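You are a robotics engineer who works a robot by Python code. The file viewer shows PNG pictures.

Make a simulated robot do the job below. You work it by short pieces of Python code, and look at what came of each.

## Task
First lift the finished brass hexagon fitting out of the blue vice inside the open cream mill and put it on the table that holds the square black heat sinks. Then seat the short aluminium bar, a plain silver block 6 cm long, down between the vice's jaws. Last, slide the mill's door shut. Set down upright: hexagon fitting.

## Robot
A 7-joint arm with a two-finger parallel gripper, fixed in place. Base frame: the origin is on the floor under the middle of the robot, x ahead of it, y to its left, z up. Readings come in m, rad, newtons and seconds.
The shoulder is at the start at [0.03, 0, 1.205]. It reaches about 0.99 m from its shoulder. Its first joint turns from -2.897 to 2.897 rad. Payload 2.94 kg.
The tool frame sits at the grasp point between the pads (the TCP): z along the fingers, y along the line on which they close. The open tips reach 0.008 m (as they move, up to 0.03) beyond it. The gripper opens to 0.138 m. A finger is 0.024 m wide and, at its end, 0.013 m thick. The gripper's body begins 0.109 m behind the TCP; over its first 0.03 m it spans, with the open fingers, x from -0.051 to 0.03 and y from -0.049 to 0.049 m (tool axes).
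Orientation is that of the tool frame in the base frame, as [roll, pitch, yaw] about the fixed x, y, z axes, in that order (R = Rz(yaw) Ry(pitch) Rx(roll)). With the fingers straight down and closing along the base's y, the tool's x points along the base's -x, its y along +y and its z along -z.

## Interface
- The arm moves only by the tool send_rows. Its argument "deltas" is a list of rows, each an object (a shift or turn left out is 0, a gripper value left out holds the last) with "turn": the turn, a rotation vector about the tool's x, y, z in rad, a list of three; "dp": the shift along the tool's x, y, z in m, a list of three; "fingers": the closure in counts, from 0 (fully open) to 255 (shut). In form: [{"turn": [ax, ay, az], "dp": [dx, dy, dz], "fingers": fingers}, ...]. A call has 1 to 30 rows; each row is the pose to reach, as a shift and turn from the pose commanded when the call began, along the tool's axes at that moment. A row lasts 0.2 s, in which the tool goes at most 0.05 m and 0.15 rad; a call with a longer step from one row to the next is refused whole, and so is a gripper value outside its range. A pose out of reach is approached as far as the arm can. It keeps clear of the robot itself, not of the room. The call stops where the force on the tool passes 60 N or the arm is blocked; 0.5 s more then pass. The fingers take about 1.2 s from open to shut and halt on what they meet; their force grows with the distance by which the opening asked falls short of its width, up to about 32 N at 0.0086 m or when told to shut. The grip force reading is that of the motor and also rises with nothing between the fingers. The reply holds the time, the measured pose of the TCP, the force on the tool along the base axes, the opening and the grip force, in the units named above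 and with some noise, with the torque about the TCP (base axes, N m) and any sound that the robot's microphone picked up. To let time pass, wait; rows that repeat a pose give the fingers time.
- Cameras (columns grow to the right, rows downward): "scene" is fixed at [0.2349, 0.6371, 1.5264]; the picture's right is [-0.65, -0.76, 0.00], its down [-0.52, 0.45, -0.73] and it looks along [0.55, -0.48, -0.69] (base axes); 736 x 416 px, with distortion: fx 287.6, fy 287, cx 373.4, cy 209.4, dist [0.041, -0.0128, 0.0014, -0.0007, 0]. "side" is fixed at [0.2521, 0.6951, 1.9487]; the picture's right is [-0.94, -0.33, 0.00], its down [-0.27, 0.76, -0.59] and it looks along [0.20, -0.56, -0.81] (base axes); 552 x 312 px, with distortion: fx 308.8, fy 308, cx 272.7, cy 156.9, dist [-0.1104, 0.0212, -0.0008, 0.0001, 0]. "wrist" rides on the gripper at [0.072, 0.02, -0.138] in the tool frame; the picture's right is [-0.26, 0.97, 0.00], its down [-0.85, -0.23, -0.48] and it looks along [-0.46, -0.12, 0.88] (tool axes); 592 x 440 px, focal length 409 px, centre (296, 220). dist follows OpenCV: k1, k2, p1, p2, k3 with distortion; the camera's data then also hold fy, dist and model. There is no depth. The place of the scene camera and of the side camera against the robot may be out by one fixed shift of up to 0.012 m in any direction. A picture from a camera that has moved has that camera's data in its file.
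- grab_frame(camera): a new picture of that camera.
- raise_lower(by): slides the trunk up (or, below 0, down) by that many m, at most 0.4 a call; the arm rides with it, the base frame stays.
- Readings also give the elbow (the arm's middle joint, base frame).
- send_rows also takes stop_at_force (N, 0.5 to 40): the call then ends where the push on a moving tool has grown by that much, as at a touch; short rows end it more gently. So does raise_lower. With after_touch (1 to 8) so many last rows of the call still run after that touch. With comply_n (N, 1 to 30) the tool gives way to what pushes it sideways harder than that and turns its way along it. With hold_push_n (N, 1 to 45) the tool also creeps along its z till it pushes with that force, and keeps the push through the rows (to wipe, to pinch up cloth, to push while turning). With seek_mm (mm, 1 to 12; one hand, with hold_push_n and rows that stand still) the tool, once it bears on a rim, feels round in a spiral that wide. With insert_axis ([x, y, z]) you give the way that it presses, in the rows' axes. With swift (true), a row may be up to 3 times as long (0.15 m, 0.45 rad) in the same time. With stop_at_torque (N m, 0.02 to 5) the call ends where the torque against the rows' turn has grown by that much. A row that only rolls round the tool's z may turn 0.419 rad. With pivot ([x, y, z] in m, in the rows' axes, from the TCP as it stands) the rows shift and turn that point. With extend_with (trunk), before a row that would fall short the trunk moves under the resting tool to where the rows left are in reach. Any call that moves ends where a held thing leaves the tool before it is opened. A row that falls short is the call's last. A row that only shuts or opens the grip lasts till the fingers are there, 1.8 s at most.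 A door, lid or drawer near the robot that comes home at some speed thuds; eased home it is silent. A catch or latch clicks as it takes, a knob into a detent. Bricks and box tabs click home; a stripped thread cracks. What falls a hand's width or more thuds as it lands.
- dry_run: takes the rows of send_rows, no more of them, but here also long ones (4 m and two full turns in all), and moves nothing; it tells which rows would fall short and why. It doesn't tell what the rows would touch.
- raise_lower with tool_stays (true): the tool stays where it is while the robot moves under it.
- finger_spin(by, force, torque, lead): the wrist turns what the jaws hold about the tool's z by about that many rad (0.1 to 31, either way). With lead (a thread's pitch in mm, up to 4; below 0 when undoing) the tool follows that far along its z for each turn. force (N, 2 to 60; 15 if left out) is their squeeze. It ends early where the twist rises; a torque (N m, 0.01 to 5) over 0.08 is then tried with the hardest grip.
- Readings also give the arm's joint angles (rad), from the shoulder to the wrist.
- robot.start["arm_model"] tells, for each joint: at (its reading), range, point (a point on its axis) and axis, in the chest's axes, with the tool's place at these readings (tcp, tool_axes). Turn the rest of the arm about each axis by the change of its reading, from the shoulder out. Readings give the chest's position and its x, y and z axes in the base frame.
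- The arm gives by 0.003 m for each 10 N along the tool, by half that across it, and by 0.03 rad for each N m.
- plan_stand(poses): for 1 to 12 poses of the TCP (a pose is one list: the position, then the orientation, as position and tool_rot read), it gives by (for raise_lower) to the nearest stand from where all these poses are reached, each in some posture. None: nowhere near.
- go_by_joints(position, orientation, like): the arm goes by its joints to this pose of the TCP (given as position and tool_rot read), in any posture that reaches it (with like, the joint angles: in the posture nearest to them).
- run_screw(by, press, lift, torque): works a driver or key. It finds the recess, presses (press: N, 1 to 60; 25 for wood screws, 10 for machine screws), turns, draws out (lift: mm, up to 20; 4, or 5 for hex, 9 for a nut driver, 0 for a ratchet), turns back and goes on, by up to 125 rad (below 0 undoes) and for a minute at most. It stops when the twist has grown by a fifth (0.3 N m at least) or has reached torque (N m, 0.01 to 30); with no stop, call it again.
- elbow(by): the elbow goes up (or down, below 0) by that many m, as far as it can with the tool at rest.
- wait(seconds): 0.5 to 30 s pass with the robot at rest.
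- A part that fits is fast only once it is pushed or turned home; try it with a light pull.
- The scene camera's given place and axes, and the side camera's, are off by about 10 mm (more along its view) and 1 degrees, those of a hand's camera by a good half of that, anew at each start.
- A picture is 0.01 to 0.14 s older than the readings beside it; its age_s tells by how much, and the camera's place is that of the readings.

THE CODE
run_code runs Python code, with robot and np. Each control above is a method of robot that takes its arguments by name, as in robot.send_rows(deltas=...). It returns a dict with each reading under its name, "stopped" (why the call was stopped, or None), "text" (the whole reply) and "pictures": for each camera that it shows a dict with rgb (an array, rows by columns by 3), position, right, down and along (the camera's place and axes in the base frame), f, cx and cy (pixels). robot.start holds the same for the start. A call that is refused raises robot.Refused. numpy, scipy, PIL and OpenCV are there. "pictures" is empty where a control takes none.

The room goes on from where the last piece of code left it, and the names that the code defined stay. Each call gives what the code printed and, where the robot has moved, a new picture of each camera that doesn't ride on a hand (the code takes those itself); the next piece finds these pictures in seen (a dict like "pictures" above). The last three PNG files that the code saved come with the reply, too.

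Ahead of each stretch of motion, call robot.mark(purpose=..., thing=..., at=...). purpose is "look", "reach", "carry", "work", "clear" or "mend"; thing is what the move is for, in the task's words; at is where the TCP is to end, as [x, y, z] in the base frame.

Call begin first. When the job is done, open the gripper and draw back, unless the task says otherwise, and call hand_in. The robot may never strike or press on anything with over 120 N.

Request:
begin()

```text
The code runs in /workdir/runs/start0.
t: 0.0
position: [0.4433, 0.0123, 1.3031]
tool_rot: [3.141, 0.002, -3.141]
contact_force: [0.1, -0.6, -0.4]
wrist_torque: [0.0, 0.0, 0.05]
grip_width: 0.1379
gripper_force: 0.0
joint angles: [-0.255, 0.079, -0.244, 1.55, 0.019, 1.515, 0.01]
elbow: [0.0926, 0.0065, 1.5601]
trunk travel left (down, up): [-0.425, 0.029]
chest position: [-0.0001, 0.0, 1.204]
chest axes: [[1.0, 0.0, 0.0], [0.0, 1.0, 0.0], [0.0, 0.0, 1.0]]
at 0 s; pictures: scene, side
```

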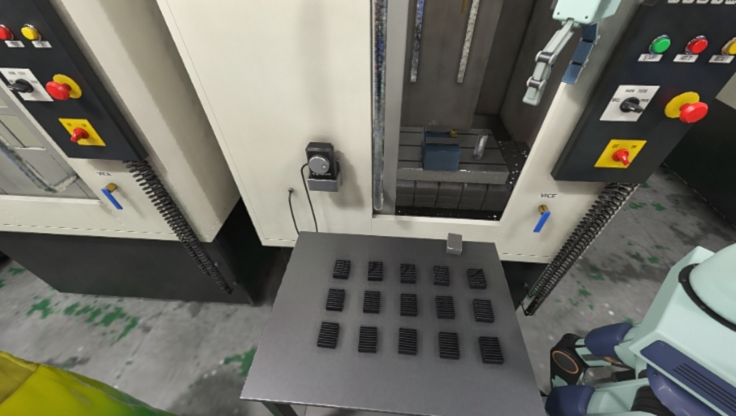

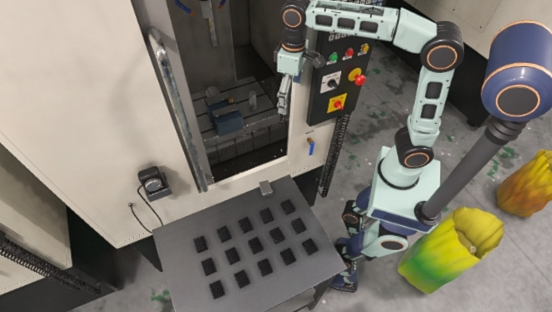

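```python
import numpy as np, cv2
from PIL import Image
print({k:v for k,v in robot.start.items() if k not in('pictures',)})
for k,p in robot.start['pictures'].items():
    print(k,{a:b for a,b in p.items() if a!='rgb'})
w=robot.grab_frame(camera='wrist')
print(w['text'])
pw=w['pictures']['wrist']
print({a:b for a,b in pw.items() if a!='rgb'})
def save(name,img,s=1,box=None):
    if box: img=img[box[1]:box[3],box[0]:box[2]]
    Image.fromarray(cv2.resize(np.ascontiguousarray(img).astype(np.uint8),None,fx=s,fy=s,interpolation=cv2.INTER_CUBIC)).save(name)
save('w.png',pw['rgb'],2)
save('a.png',robot.start['pictures']['scene']['rgb'],4,(340,0,640,280))
save('b.png',robot.start['pictures']['side']['rgb'],5,(130,0,380,220))
```

```text
{'stopped': None, 'text': 't: 0.0\nposition: [0.4433, 0.0123, 1.3031]\ntool_rot: [3.141, 0.002, -3.141]\ncontact_force: [0.1, -0.6, -0.4]\nwrist_torque: [0.0, 0.0, 0.05]\ngrip_width: 0.1379\ngripper_force: 0.0\njoint angles: [-0.255, 0.079, -0.244, 1.55, 0.019, 1.515, 0.01]\nelbow: [0.0926, 0.0065, 1.5601]\ntrunk travel left (down, up): [-0.425, 0.029]\nchest position: [-0.0001, 0.0, 1.204]\nchest axes: [[1.0, 0.0, 0.0], [0.0, 1.0, 0.0], [0.0, 0.0, 1.0]]', 't': 0.0, 'position': [0.4433, 0.0123, 1.3031], 'tool_rot': [3.141, 0.002, -3.141], 'contact_force': [0.1, -0.6, -0.4], 'wrist_torque': [0.0, 0.0, 0.05], 'grip_width': 0.1379, 'gripper_force': 0.0, 'joint angles': [-0.255, 0.079, -0.244, 1.55, 0.019, 1.515, 0.01], 'elbow': [0.0926, 0.0065, 1.5601], 'trunk travel left (down, up)': [-0.425, 0.029], 'chest position': [-0.0001, 0.0, 1.204], 'chest axes': [[1.0, 0.0, 0.0], [0.0, 1.0, 0.0], [0.0, 0.0, 1.0]], 'arm_model': {'at': [-0.25412, 0.07784, -0.24347, 1.55038, 0.01885, 1.51564, 0.0103], 'range': [[-2.86234, 2.86234], [-1.46608, 2.05949], [-2.56563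, 2.56563], [0.03491, 2.56563], [-2.86234, 2.86234], [-2.00713, 2.00713], [-3.00197, 3.00197]], 'point': [[0.03, 0.0, -0.14], [0.03, 0.0, 0.0], [0.0381, 0.0021, 0.1077], [0.0912, 0.0074, 0.3563], [0.2049, 0.0092, 0.3843], [0.4425, 0.0116, 0.3712], [0.4425, 0.0116, 0.3012]], 'axis': [[0.0, 0.0, -1.0], [-0.2514, 0.9679, 0.0], [0.0753, 0.0196, 0.997], [-0.0113, 0.9998, -0.0187], [0.9984, 0.0103, -0.0551], [-0.0103, 0.9999, 0.0], [0.0, 0.0, -1.0]], 'slides': [False, False, False, False, False, False, False], 'tcp': [0.4425, 0.0116, 0.0992], 'tool_axes': [[-1.0, 0.0, 0.0], [0.0, 1.0, 0.0], [0.0, 0.0, -1.0]]}}
scene {'position': array([0.2349, 0.6371, 1.5264]), 'right': array([-0.654 , -0.7565,  0.    ]), 'down': array([-0.5188,  0.4485, -0.7278]), 'along': array([ 0.5506, -0.476 , -0.6858]), 'f': 287.6, 'cx': 373.4, 'cy': 209.4, 'fy': 287.0, 'dist': array([ 0.041 , -0.0128,  0.0014, -0.0007,  0.    ]), 'model': 'radial', 'age_s': 0.04}
wrist {'position': array([0.3705, 0.0313, 1.4428]), 'right': array([ 0.2651,  0.9643, -0.0028]), 'down': array([ 0.8487, -0.232 ,  0.4754]), 'along': array([ 0.4578, -0.1284, -0.8797]), 'f': 408.8, 'cx': 296.0, 'cy': 220.0, 'age_s': 0.042}
side {'position': array([0.2521, 0.6951, 1.9487]), 'right': array([-0.9437, -0.3308,  0.    ]), 'down': array([-0.2672,  0.7621, -0.5897]), 'along': array([ 0.1951, -0.5565, -0.8076]), 'f': 308.8, 'cx': 272.7, 'cy': 156.9, 'fy': 308.0, 'dist': array([-1.104e-01,  2.120e-02, -8.000e-04,  1.000e-04,  0.000e+00]), 'model': 'radial', 'age_s': 0.033}
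taken
{'position': array([0.3705, 0.0313, 1.4428]), 'right': array([ 0.2651,  0.9643, -0.0028]), 'down': array([ 0.8487, -0.232 ,  0.4754]), 'along': array([ 0.4578, -0.1284, -0.8797]), 'f': 408.8, 'cx': 296.0, 'cy': 220.0, 'age_s': 0.042}
at 0 s; pictures: w.png, a.png, b.png
```

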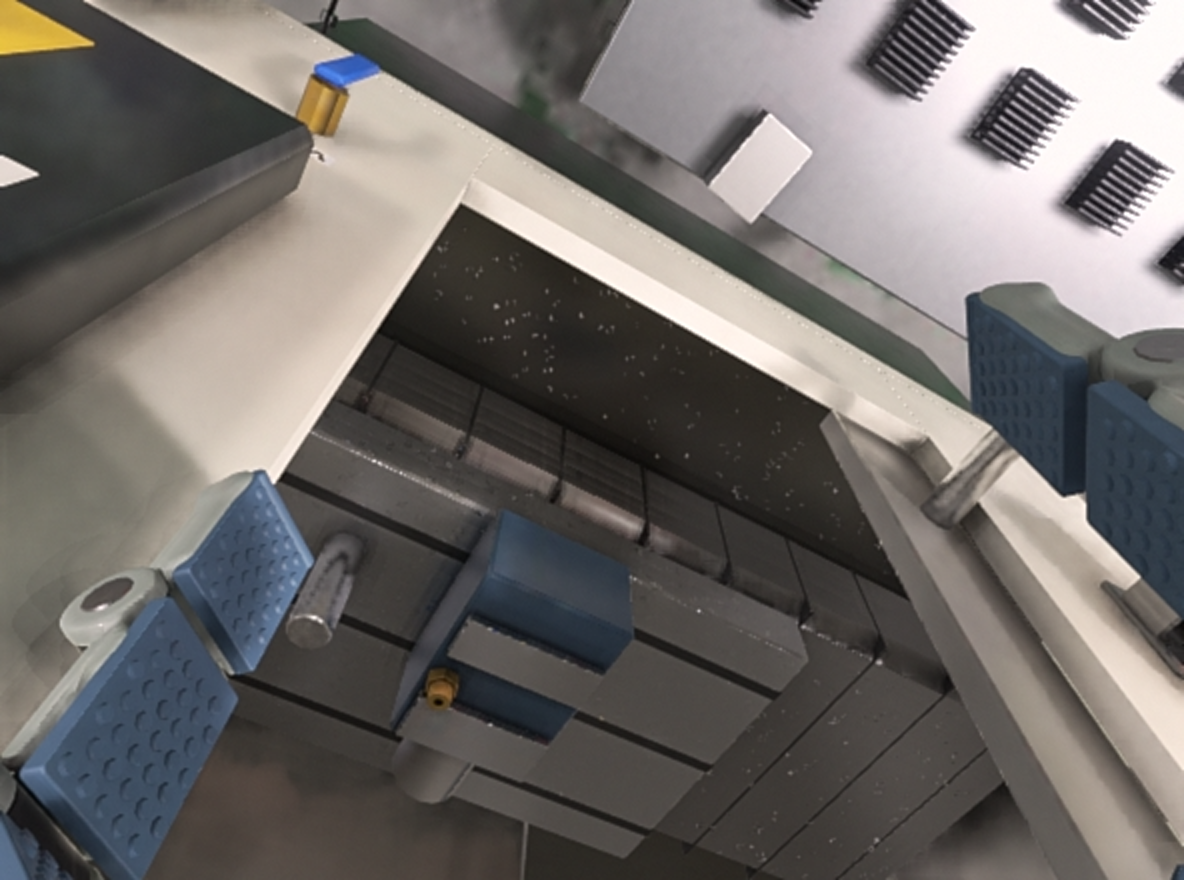

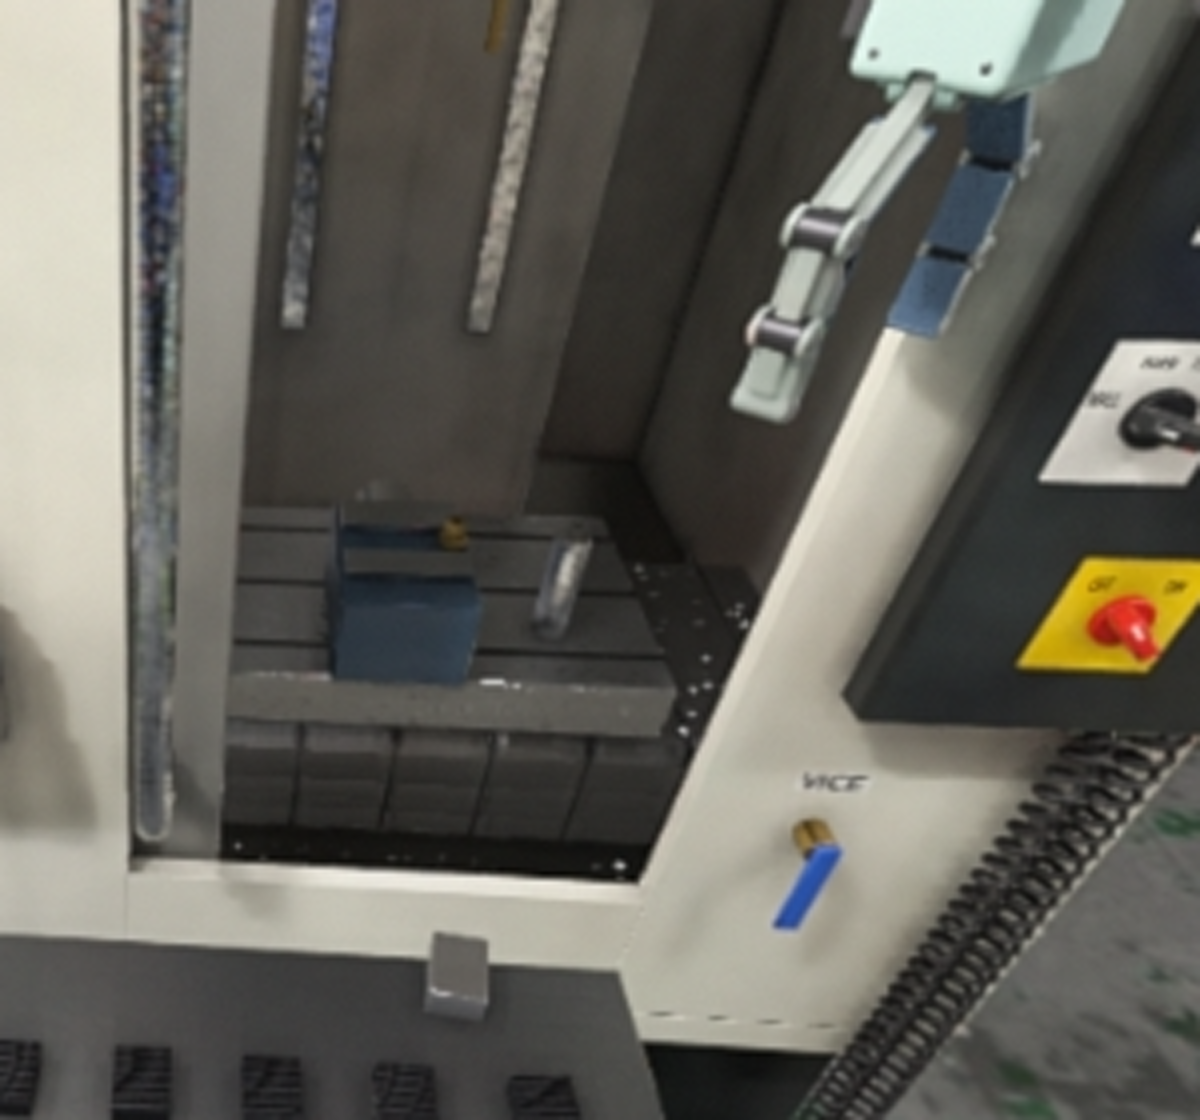

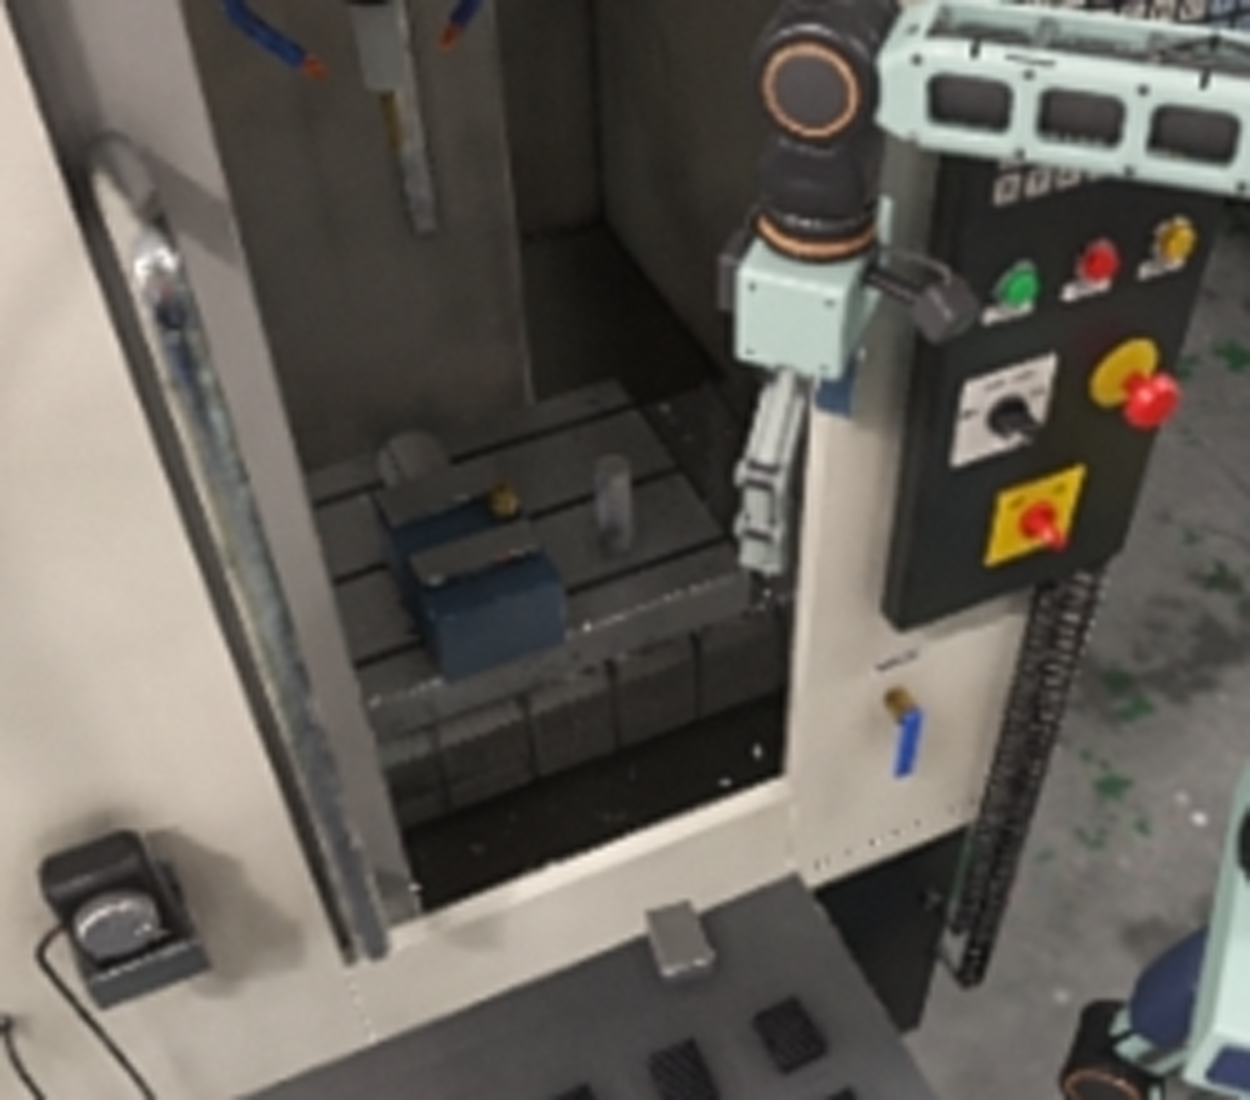

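```python
S0=robot.start['pictures']; W0=pw
def saveg(name,img,s,box,step=10,gamma=1.0):
    c=np.ascontiguousarray(img[box[1]:box[3],box[0]:box[2]]).astype(np.float32)/255
    c=(np.clip(c,0,1)**gamma*255).astype(np.uint8)
    c=cv2.resize(c,None,fx=s,fy=s,interpolation=cv2.INTER_CUBIC)
    for x in range((box[0]//step+1)*step,box[2],step):
        X=int((x-box[0]+0.5)*s); cv2.line(c,(X,0),(X,8),(255,255,0),1); cv2.putText(c,str(x),(X-12,20),0,0.4,(255,255,0),1)
    for y in range((box[1]//step+1)*step,box[3],step):
        Y=int((y-box[1]+0.5)*s); cv2.line(c,(0,Y),(8,Y),(255,255,0),1); cv2.putText(c,str(y),(10,Y+4),0,0.4,(255,255,0),1)
    Image.fromarray(c).save(name)
saveg('w.png',W0['rgb'],6,(160,240,340,410),gamma=0.7)
saveg('a.png',S0['scene']['rgb'],12,(410,110,500,185),gamma=0.7)
saveg('b.png',S0['side']['rgb'],14,(195,78,270,145),gamma=0.7)
```

```text
at 0 s; pictures: w.png, a.png, b.png
```

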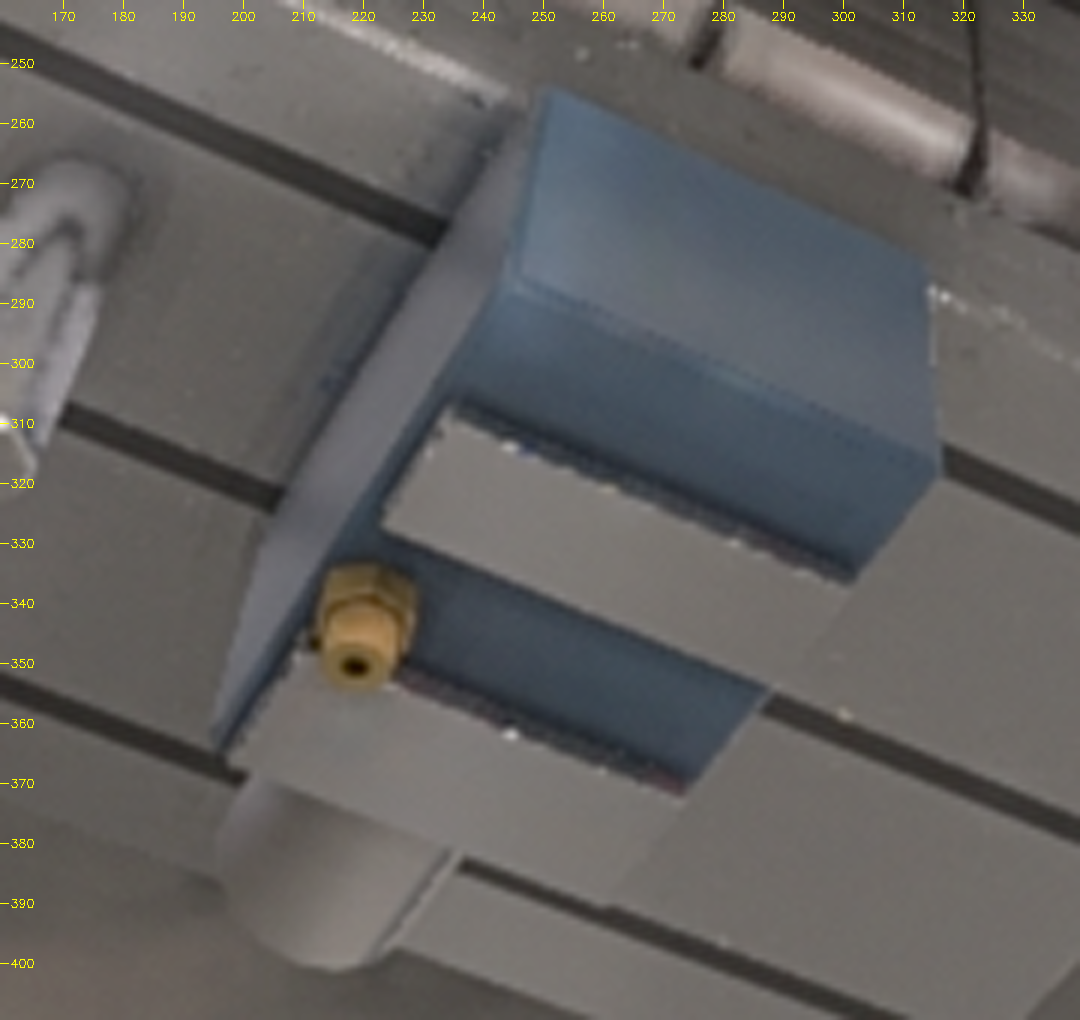

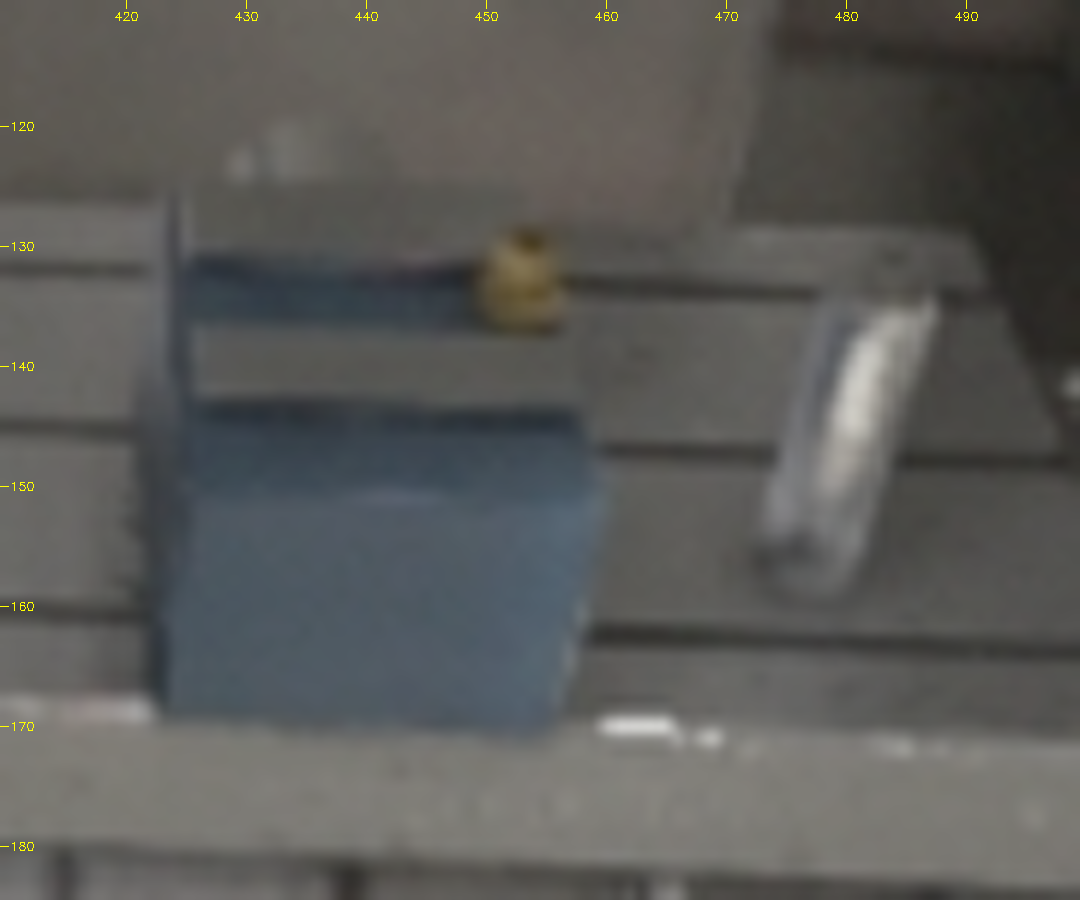

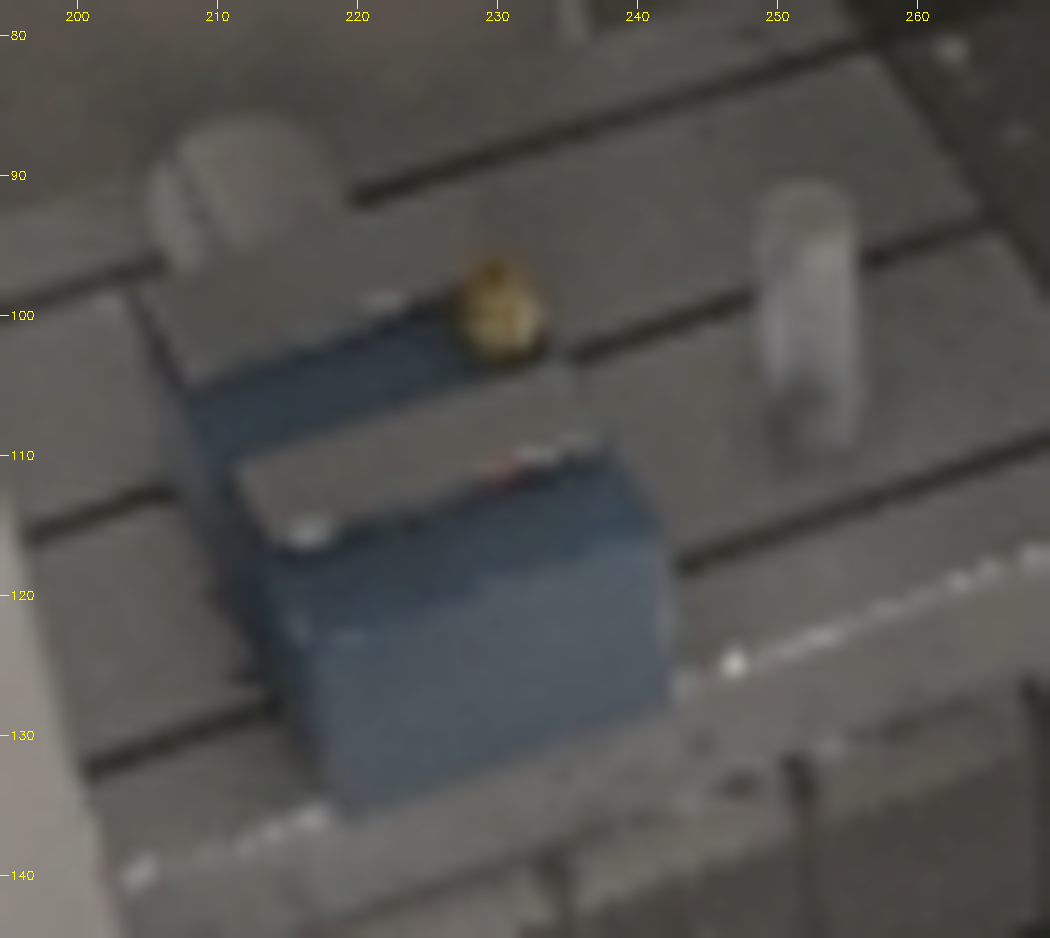

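```python
saveg('w.png',W0['rgb'],6,(280,10,450,130),gamma=1.0)
saveg('a.png',S0['scene']['rgb'],7,(360,190,520,300),gamma=0.7)
saveg('b.png',S0['side']['rgb'],8,(185,140,320,240),gamma=0.7)
```

```text
at 0 s; pictures: w.png, a.png, b.png
```

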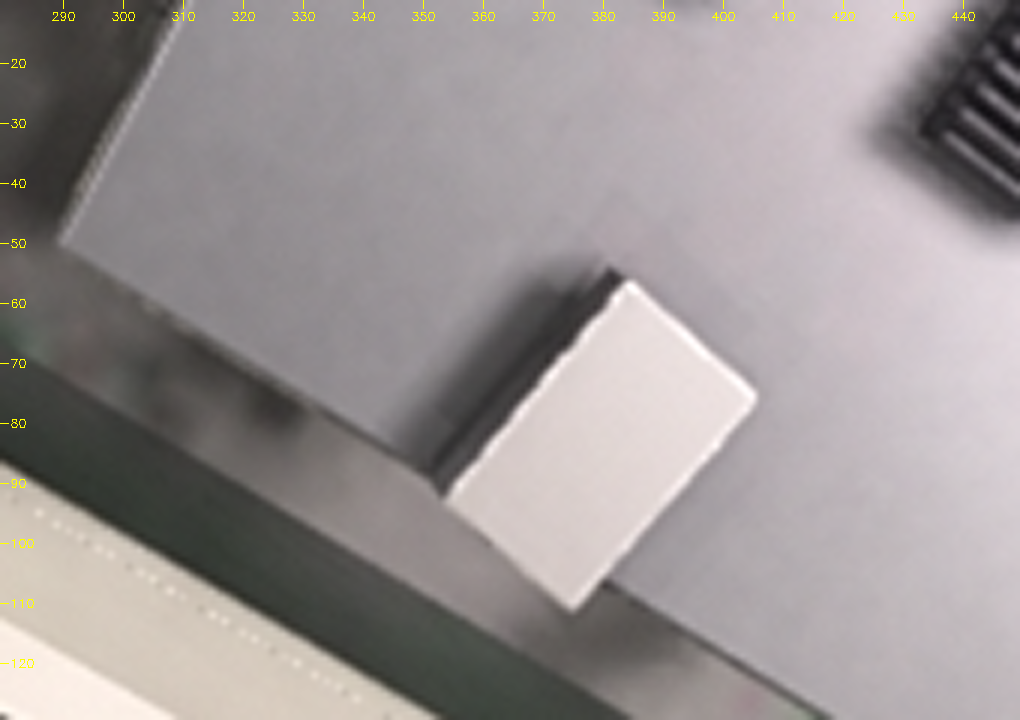

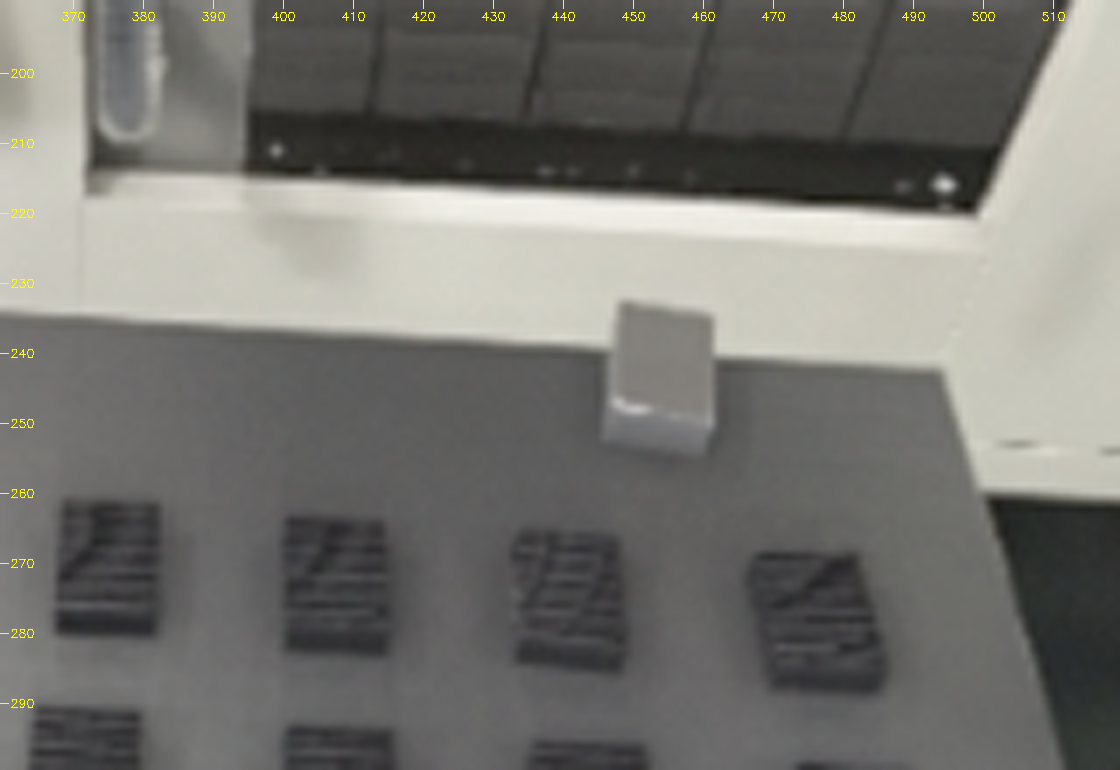

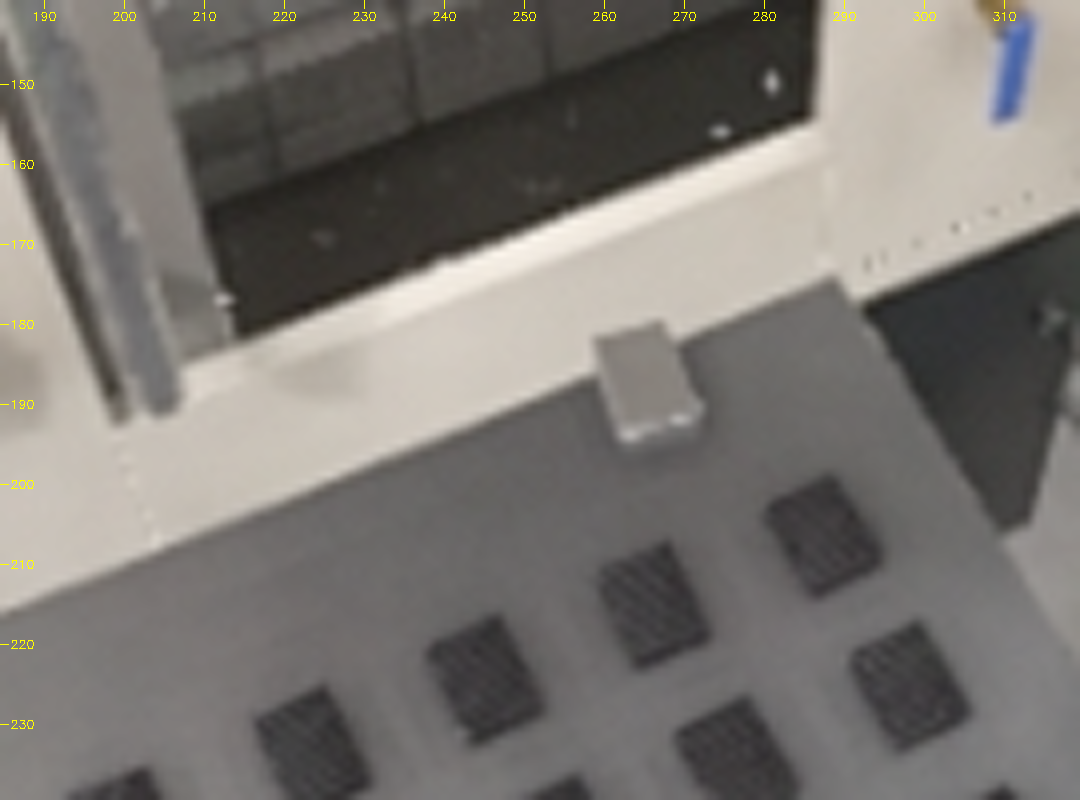

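```python
from scipy.spatial.transform import Rotation as Rot
from scipy.optimize import least_squares
def camof(p):
    R=np.array([p['right'],p['down'],p['along']],float)
    u,_,vt=np.linalg.svd(R); R=u@vt
    return dict(C=np.array(p['position'],float),R=R,K=np.array([[p['f'],0,p['cx']],[0,p.get('fy',p['f']),p['cy']],[0,0,1.]]),D=np.array(p.get('dist',np.zeros(5)),float))
def proj(c,X):
    X=np.atleast_2d(np.array(X,float))
    Y=(X-c['C'])@c['R'].T
    uv,_=cv2.projectPoints(Y,np.zeros(3),np.zeros(3),c['K'],c['D'])
    return uv.reshape(-1,2)
def ray(c,uv):
    n=cv2.undistortPoints(np.array(uv,float).reshape(1,1,2),c['K'],c['D']).ravel()
    d=c['R'].T@np.array([n[0],n[1],1]); return d/np.linalg.norm(d)
def onz(c,uv,z):
    d=ray(c,uv); return c['C']+d*(z-c['C'][2])/d[2]
def tri(obs):
    A=np.zeros((3,3));b=np.zeros(3)
    for c,uv in obs:
        d=ray(c,uv);M=np.eye(3)-np.outer(d,d);A+=M;b+=M@c['C']
    X=np.linalg.solve(A,b)
    return X,[np.round(proj(c,X)[0]-uv,1) for c,uv in obs]
cS,cD,cW=camof(S0['scene']),camof(S0['side']),camof(W0)
F={
'fit_top':dict(w=(218.6,350.3),s=(453.6,129.6),d=(229.7,97.0)),
'vice_fr_top':dict(w=(245.5,286.5),s=(459.7,150.6),d=(241.8,115.5)),
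'vice_fl_top':dict(w=(316.3,318.5),s=(425.0,150.5),d=(216.3,123.0)),
'vice_fr_bot':dict(w=(250.5,254.0),s=(455.7,171.0),d=(242.5,127.7)),
'vice_fl_bot':dict(w=(314.0,283.5),s=(423.3,169.3),d=(218.8,136.5)),
'jaw1_bl':dict(w=(288.3,354.5),s=(425.3,136.4),d=(211.3,110.6)),
'jaw1_fl':dict(w=(301.8,337.0),s=(425.6,143.0),d=(214.5,116.5)),
'jaw2_fl':dict(w=(273.7,372.3),s=(425.3,130.7),d=(208.0,105.0)),
'bar_a':dict(w=(384.3,56.0),s=(461.5,249.0),d=(272.3,190.8)),
'bar_b':dict(w=(405.8,75.5),s=(446.5,247.3),d=(262.0,194.3)),
'bar_c':dict(w=(374.8,111.5),s=(448.2,232.6),d=(258.5,182.0)),
'bar_d':dict(w=(353.4,92.2),s=(461.4,234.5),d=(267.3,179.7)),
'tab_c':dict(w=(289.0,50.0),s=(494.3,242.4),d=(288.7,174.2)),
'sill_r_in':dict(w=(230.5,102.0),s=(499,220.0),d=(286.2,154.3)),
'cyl_top':dict(w=(155,315),s=(483.7,132.5),d=(252,93)),
}
cams=dict(w=cW,s=cS,d=cD)
for k,o in F.items():
    X,r=tri([(cams[a],np.array(o[a])) for a in o]); print(k,np.round(X,4),r)
```

```text
fit_top [ 0.7556 -0.1846  1.0313] [array([1.6, 0.6]), array([-0.4,  1. ]), array([ 0.5, -0.9])]
vice_fr_top [ 0.6746 -0.1199  1.0097] [array([ 2. , -0.4]), array([-0.3,  1.2]), array([ 0.2, -1.4])]
vice_fl_top [ 0.7596 -0.0464  1.0028] [array([0.6, 0.3]), array([-0.1,  0.5]), array([ 0.1, -0.4])]
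vice_fr_bot [ 0.6772 -0.1238  0.9258] [array([ 1.1, -0.5]), array([-1.1,  0.6]), array([ 0.8, -1.1])]
vice_fl_bot [ 0.757  -0.0448  0.925 ] [array([ 1.4, -0.2]), array([-0.9,  1.1]), array([ 0.6, -1.4])]
jaw1_bl [ 0.8067 -0.099   1.0137] [array([1.6, 0.7]), array([-0. ,  1.2]), array([ 0.2, -1.1])]
jaw1_fl [ 0.7801 -0.0723  1.011 ] [array([1.2, 0.1]), array([0.2, 0.9]), array([-0.1, -0.8])]
jaw2_fl [ 0.8362 -0.1294  1.0126] [array([ 2.1, -0.1]), array([-0.6,  1.3]), array([ 0.5, -1.6])]
bar_a [0.4579 0.1208 0.8939] [array([ 0.4, -1.9]), array([-0. ,  1.1]), array([-0.7, -1.1])]
bar_b [0.4906 0.1449 0.8888] [array([ 0.9, -1. ]), array([-0.3,  1.4]), array([-0.3, -1.3])]
bar_c [0.5235 0.0977 0.8905] [array([ 0.5, -2.1]), array([-0.6,  0.9]), array([-0.3, -1.2])]
bar_d [0.4928 0.0754 0.8907] [array([ 0.9, -1. ]), array([-0.5,  1.2]), array([-0.1, -1.2])]
tab_c [0.4223 0.0066 0.8669] [array([ 0.5, -1.7]), array([-1. ,  0.8]), array([ 0.1, -1.1])]
sill_r_in [ 0.465 -0.09   0.865] [array([ 0.4, -1.9]), array([-0.7,  0.7]), array([-0.1, -1.1])]
cyl_top [ 0.672  -0.2396  1.0339] [array([2.7, 0.4]), array([-0.6,  1.1]), array([ 0.8, -1.3])]
at 0 s; pictures: none, as the robot has not moved
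```

```python
saveg('a.png',S0['scene']['rgb'],3,(330,0,736,330),step=20,gamma=0.7)
saveg('b.png',S0['side']['rgb'],4,(110,0,440,260),step=20,gamma=0.7)
saveg('w.png',W0['rgb'],2,(0,0,592,440),step=20,gamma=0.7)
```

```text
at 0 s; pictures: a.png, b.png, w.png
```

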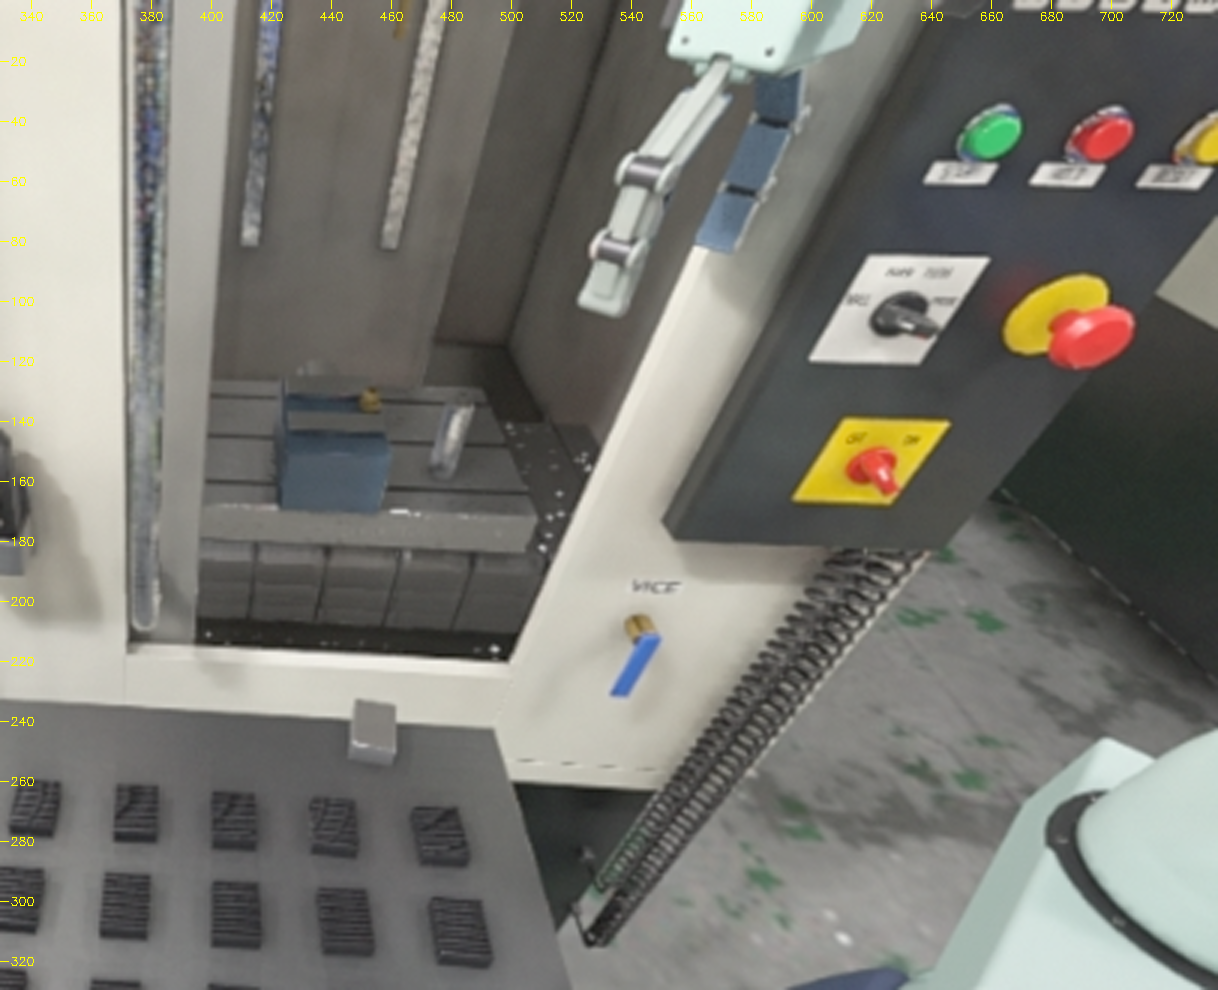

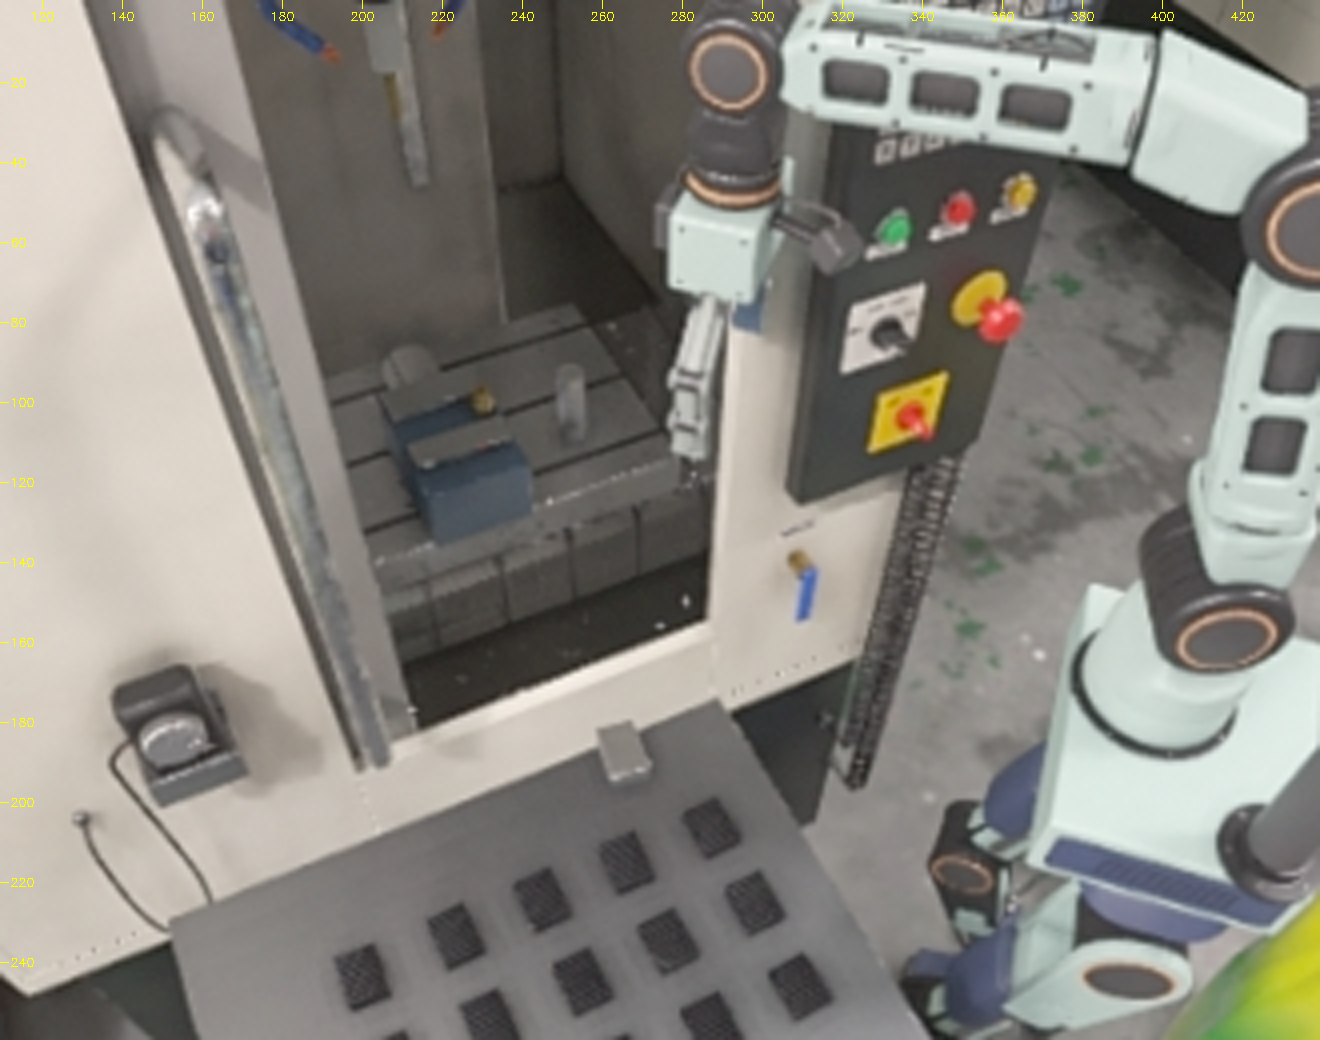

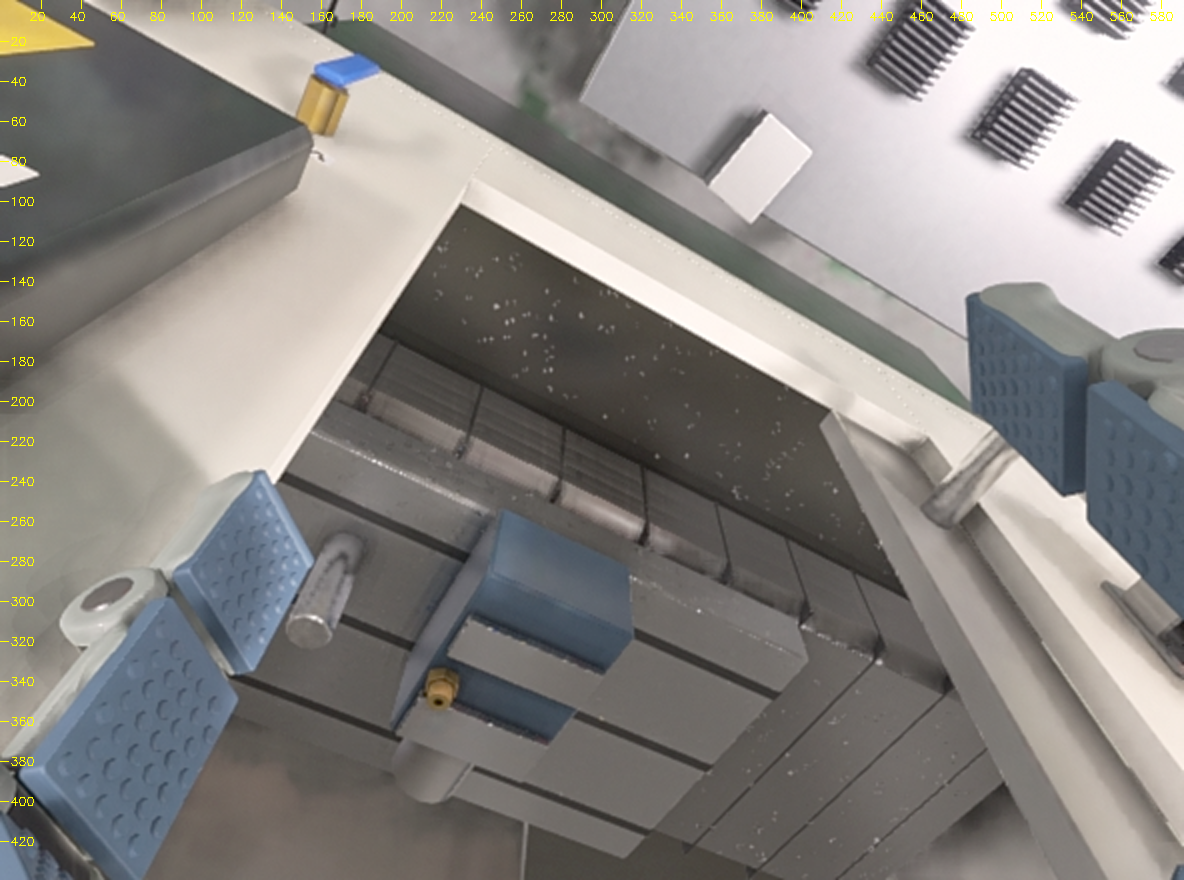

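```python
F.update({
'panel_bl':dict(w=(153.5,64.0),s=(554.3,179.3),d=(309.8,125.3)),
'panel_bl_back':dict(w=(148.5,93.5),s=(550.5,173.5),d=(306.3,120.8)),
'yel_tl':dict(w=(47.5,21.5),s=(611,138.7),d=(330.5,97.5)),
'white_bl':dict(w=(19.5,87),s=(599,119.7),d=(319.3,92.7)),
'lever_end':dict(w=(184.5,30.5),s=(536,231.3),d=(310,154.3)),
'green':dict(s=(660,44.7),d=(333,56.5)),
'red':dict(s=(697,45),d=(349.3,52)),
'estop':dict(s=(694.3,112),d=(359.8,79.3)),
'tab_fl':dict(s=(299.5,232),d=(151.8,228.8)),
'sill_l':dict(w=(464,218),s=(371.7,217.3),d=(199.3,192.5)),
'hs11':dict(w=(459.5,22),s=(476.5,276.5),d=(287.5,206)),
'hs12':dict(w=(512.5,59),s=(441,273.3),d=(266.3,215)),
'hs13':dict(w=(560,93.5),s=(408,271.3),d=(245,224.3)),
'tool_tip':dict(s=(462.3,12),d=(208.3,29.5)),
'mt_fr':dict(s=(508,172),d=(281,113)),
'rail_r':dict(s=(459.5,82),d=(214.5,45.5)),
})
for k,o in F.items():
    X,r=tri([(cams[a],np.array(o[a])) for a in o]); print(k,np.round(X,4),r)
```

```text
fit_top [ 0.7556 -0.1846  1.0313] [array([1.6, 0.6]), array([-0.4,  1. ]), array([ 0.5, -0.9])]
vice_fr_top [ 0.6746 -0.1199  1.0097] [array([ 2. , -0.4]), array([-0.3,  1.2]), array([ 0.2, -1.4])]
vice_fl_top [ 0.7596 -0.0464  1.0028] [array([0.6, 0.3]), array([-0.1,  0.5]), array([ 0.1, -0.4])]
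vice_fr_bot [ 0.6772 -0.1238  0.9258] [array([ 1.1, -0.5]), array([-1.1,  0.6]), array([ 0.8, -1.1])]
vice_fl_bot [ 0.757  -0.0448  0.925 ] [array([ 1.4, -0.2]), array([-0.9,  1.1]), array([ 0.6, -1.4])]
jaw1_bl [ 0.8067 -0.099   1.0137] [array([1.6, 0.7]), array([-0. ,  1.2]), array([ 0.2, -1.1])]
jaw1_fl [ 0.7801 -0.0723  1.011 ] [array([1.2, 0.1]), array([0.2, 0.9]), array([-0.1, -0.8])]
jaw2_fl [ 0.8362 -0.1294  1.0126] [array([ 2.1, -0.1]), array([-0.6,  1.3]), array([ 0.5, -1.6])]
bar_a [0.4579 0.1208 0.8939] [array([ 0.4, -1.9]), array([-0. ,  1.1]), array([-0.7, -1.1])]
bar_b [0.4906 0.1449 0.8888] [array([ 0.9, -1. ]), array([-0.3,  1.4]), array([-0.3, -1.3])]
bar_c [0.5235 0.0977 0.8905] [array([ 0.5, -2.1]), array([-0.6,  0.9]), array([-0.3, -1.2])]
bar_d [0.4928 0.0754 0.8907] [array([ 0.9, -1. ]), array([-0.5,  1.2]), array([-0.1, -1.2])]
tab_c [0.4223 0.0066 0.8669] [array([ 0.5, -1.7]), array([-1. ,  0.8]), array([ 0.1, -1.1])]
sill_r_in [ 0.465 -0.09   0.865] [array([ 0.4, -1.9]), array([-0.7,  0.7]), array([-0.1, -1.1])]
cyl_top [ 0.672  -0.2396  1.0339] [array([2.7, 0.4]), array([-0.6,  1.1]), array([ 0.8, -1.3])]
panel_bl [ 0.3825 -0.0997  1.0718] [array([-0.6, -3.2]), array([-0.4,  0.5]), array([-0.5, -0.7])]
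panel_bl_back [ 0.4014 -0.1141  1.0743] [array([-2.5, -5.4]), array([-1., -0.]), array([-0.7, -0.4])]
yel_tl [ 0.3321 -0.1035  1.2132] [array([-34.2, -25.4]), array([-2.9, -2. ]), array([-2.9,  2.4])]
white_bl [ 0.3667 -0.109   1.2357] [array([-3.1, -9.5]), array([-2. ,  0.6]), array([-0.3, -1. ])]
lever_end [ 0.3637 -0.1128  0.8804] [array([-0. , -2.6]), array([-1.4,  0.5]), array([ 0.1, -1. ])]
green [ 0.3409 -0.1115  1.3837] [array([-0.1, -0. ]), array([0., 0.])]
red [ 0.2982 -0.1511  1.3847] [array([0.1, 0. ]), array([-0., -0.])]
estop [ 0.2436 -0.1682  1.2787] [array([-1. , -0.2]), array([0.4, 0.1])]
tab_fl [0.8284 0.4212 0.8756] [array([-0.2,  0.1]), array([ 0.1, -0.1])]
sill_l [0.7389 0.2093 0.8631] [array([ 0.9, -0.6]), array([-0.1,  1.1]), array([-0.3, -1.2])]
hs11 [0.3938 0.1937 0.9414] [array([ -7.8, -45.1]), array([-7.4, -7.4]), array([-6. , -1.4])]
hs12 [0.4526 0.2494 0.9399] [array([ -5.4, -38. ]), array([-6. , -6.8]), array([-5.3, -2. ])]
hs13 [0.5099 0.3041 0.9363] [array([ -4.3, -33.6]), array([-5.5, -6.5]), array([-4.5, -2.5])]
tool_tip [ 0.7708 -0.1304  1.3797] [array([-0.6,  0.1]), array([ 0.4, -0.1])]
mt_fr [ 0.545  -0.2458  0.9377] [array([0.9, 0.1]), array([-0.6,  0.1])]
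rail_r [ 0.9393 -0.4351  1.0887] [array([-1.3,  0. ]), array([ 1.1, -0.3])]
at 0 s; pictures: none, as the robot has not moved
```

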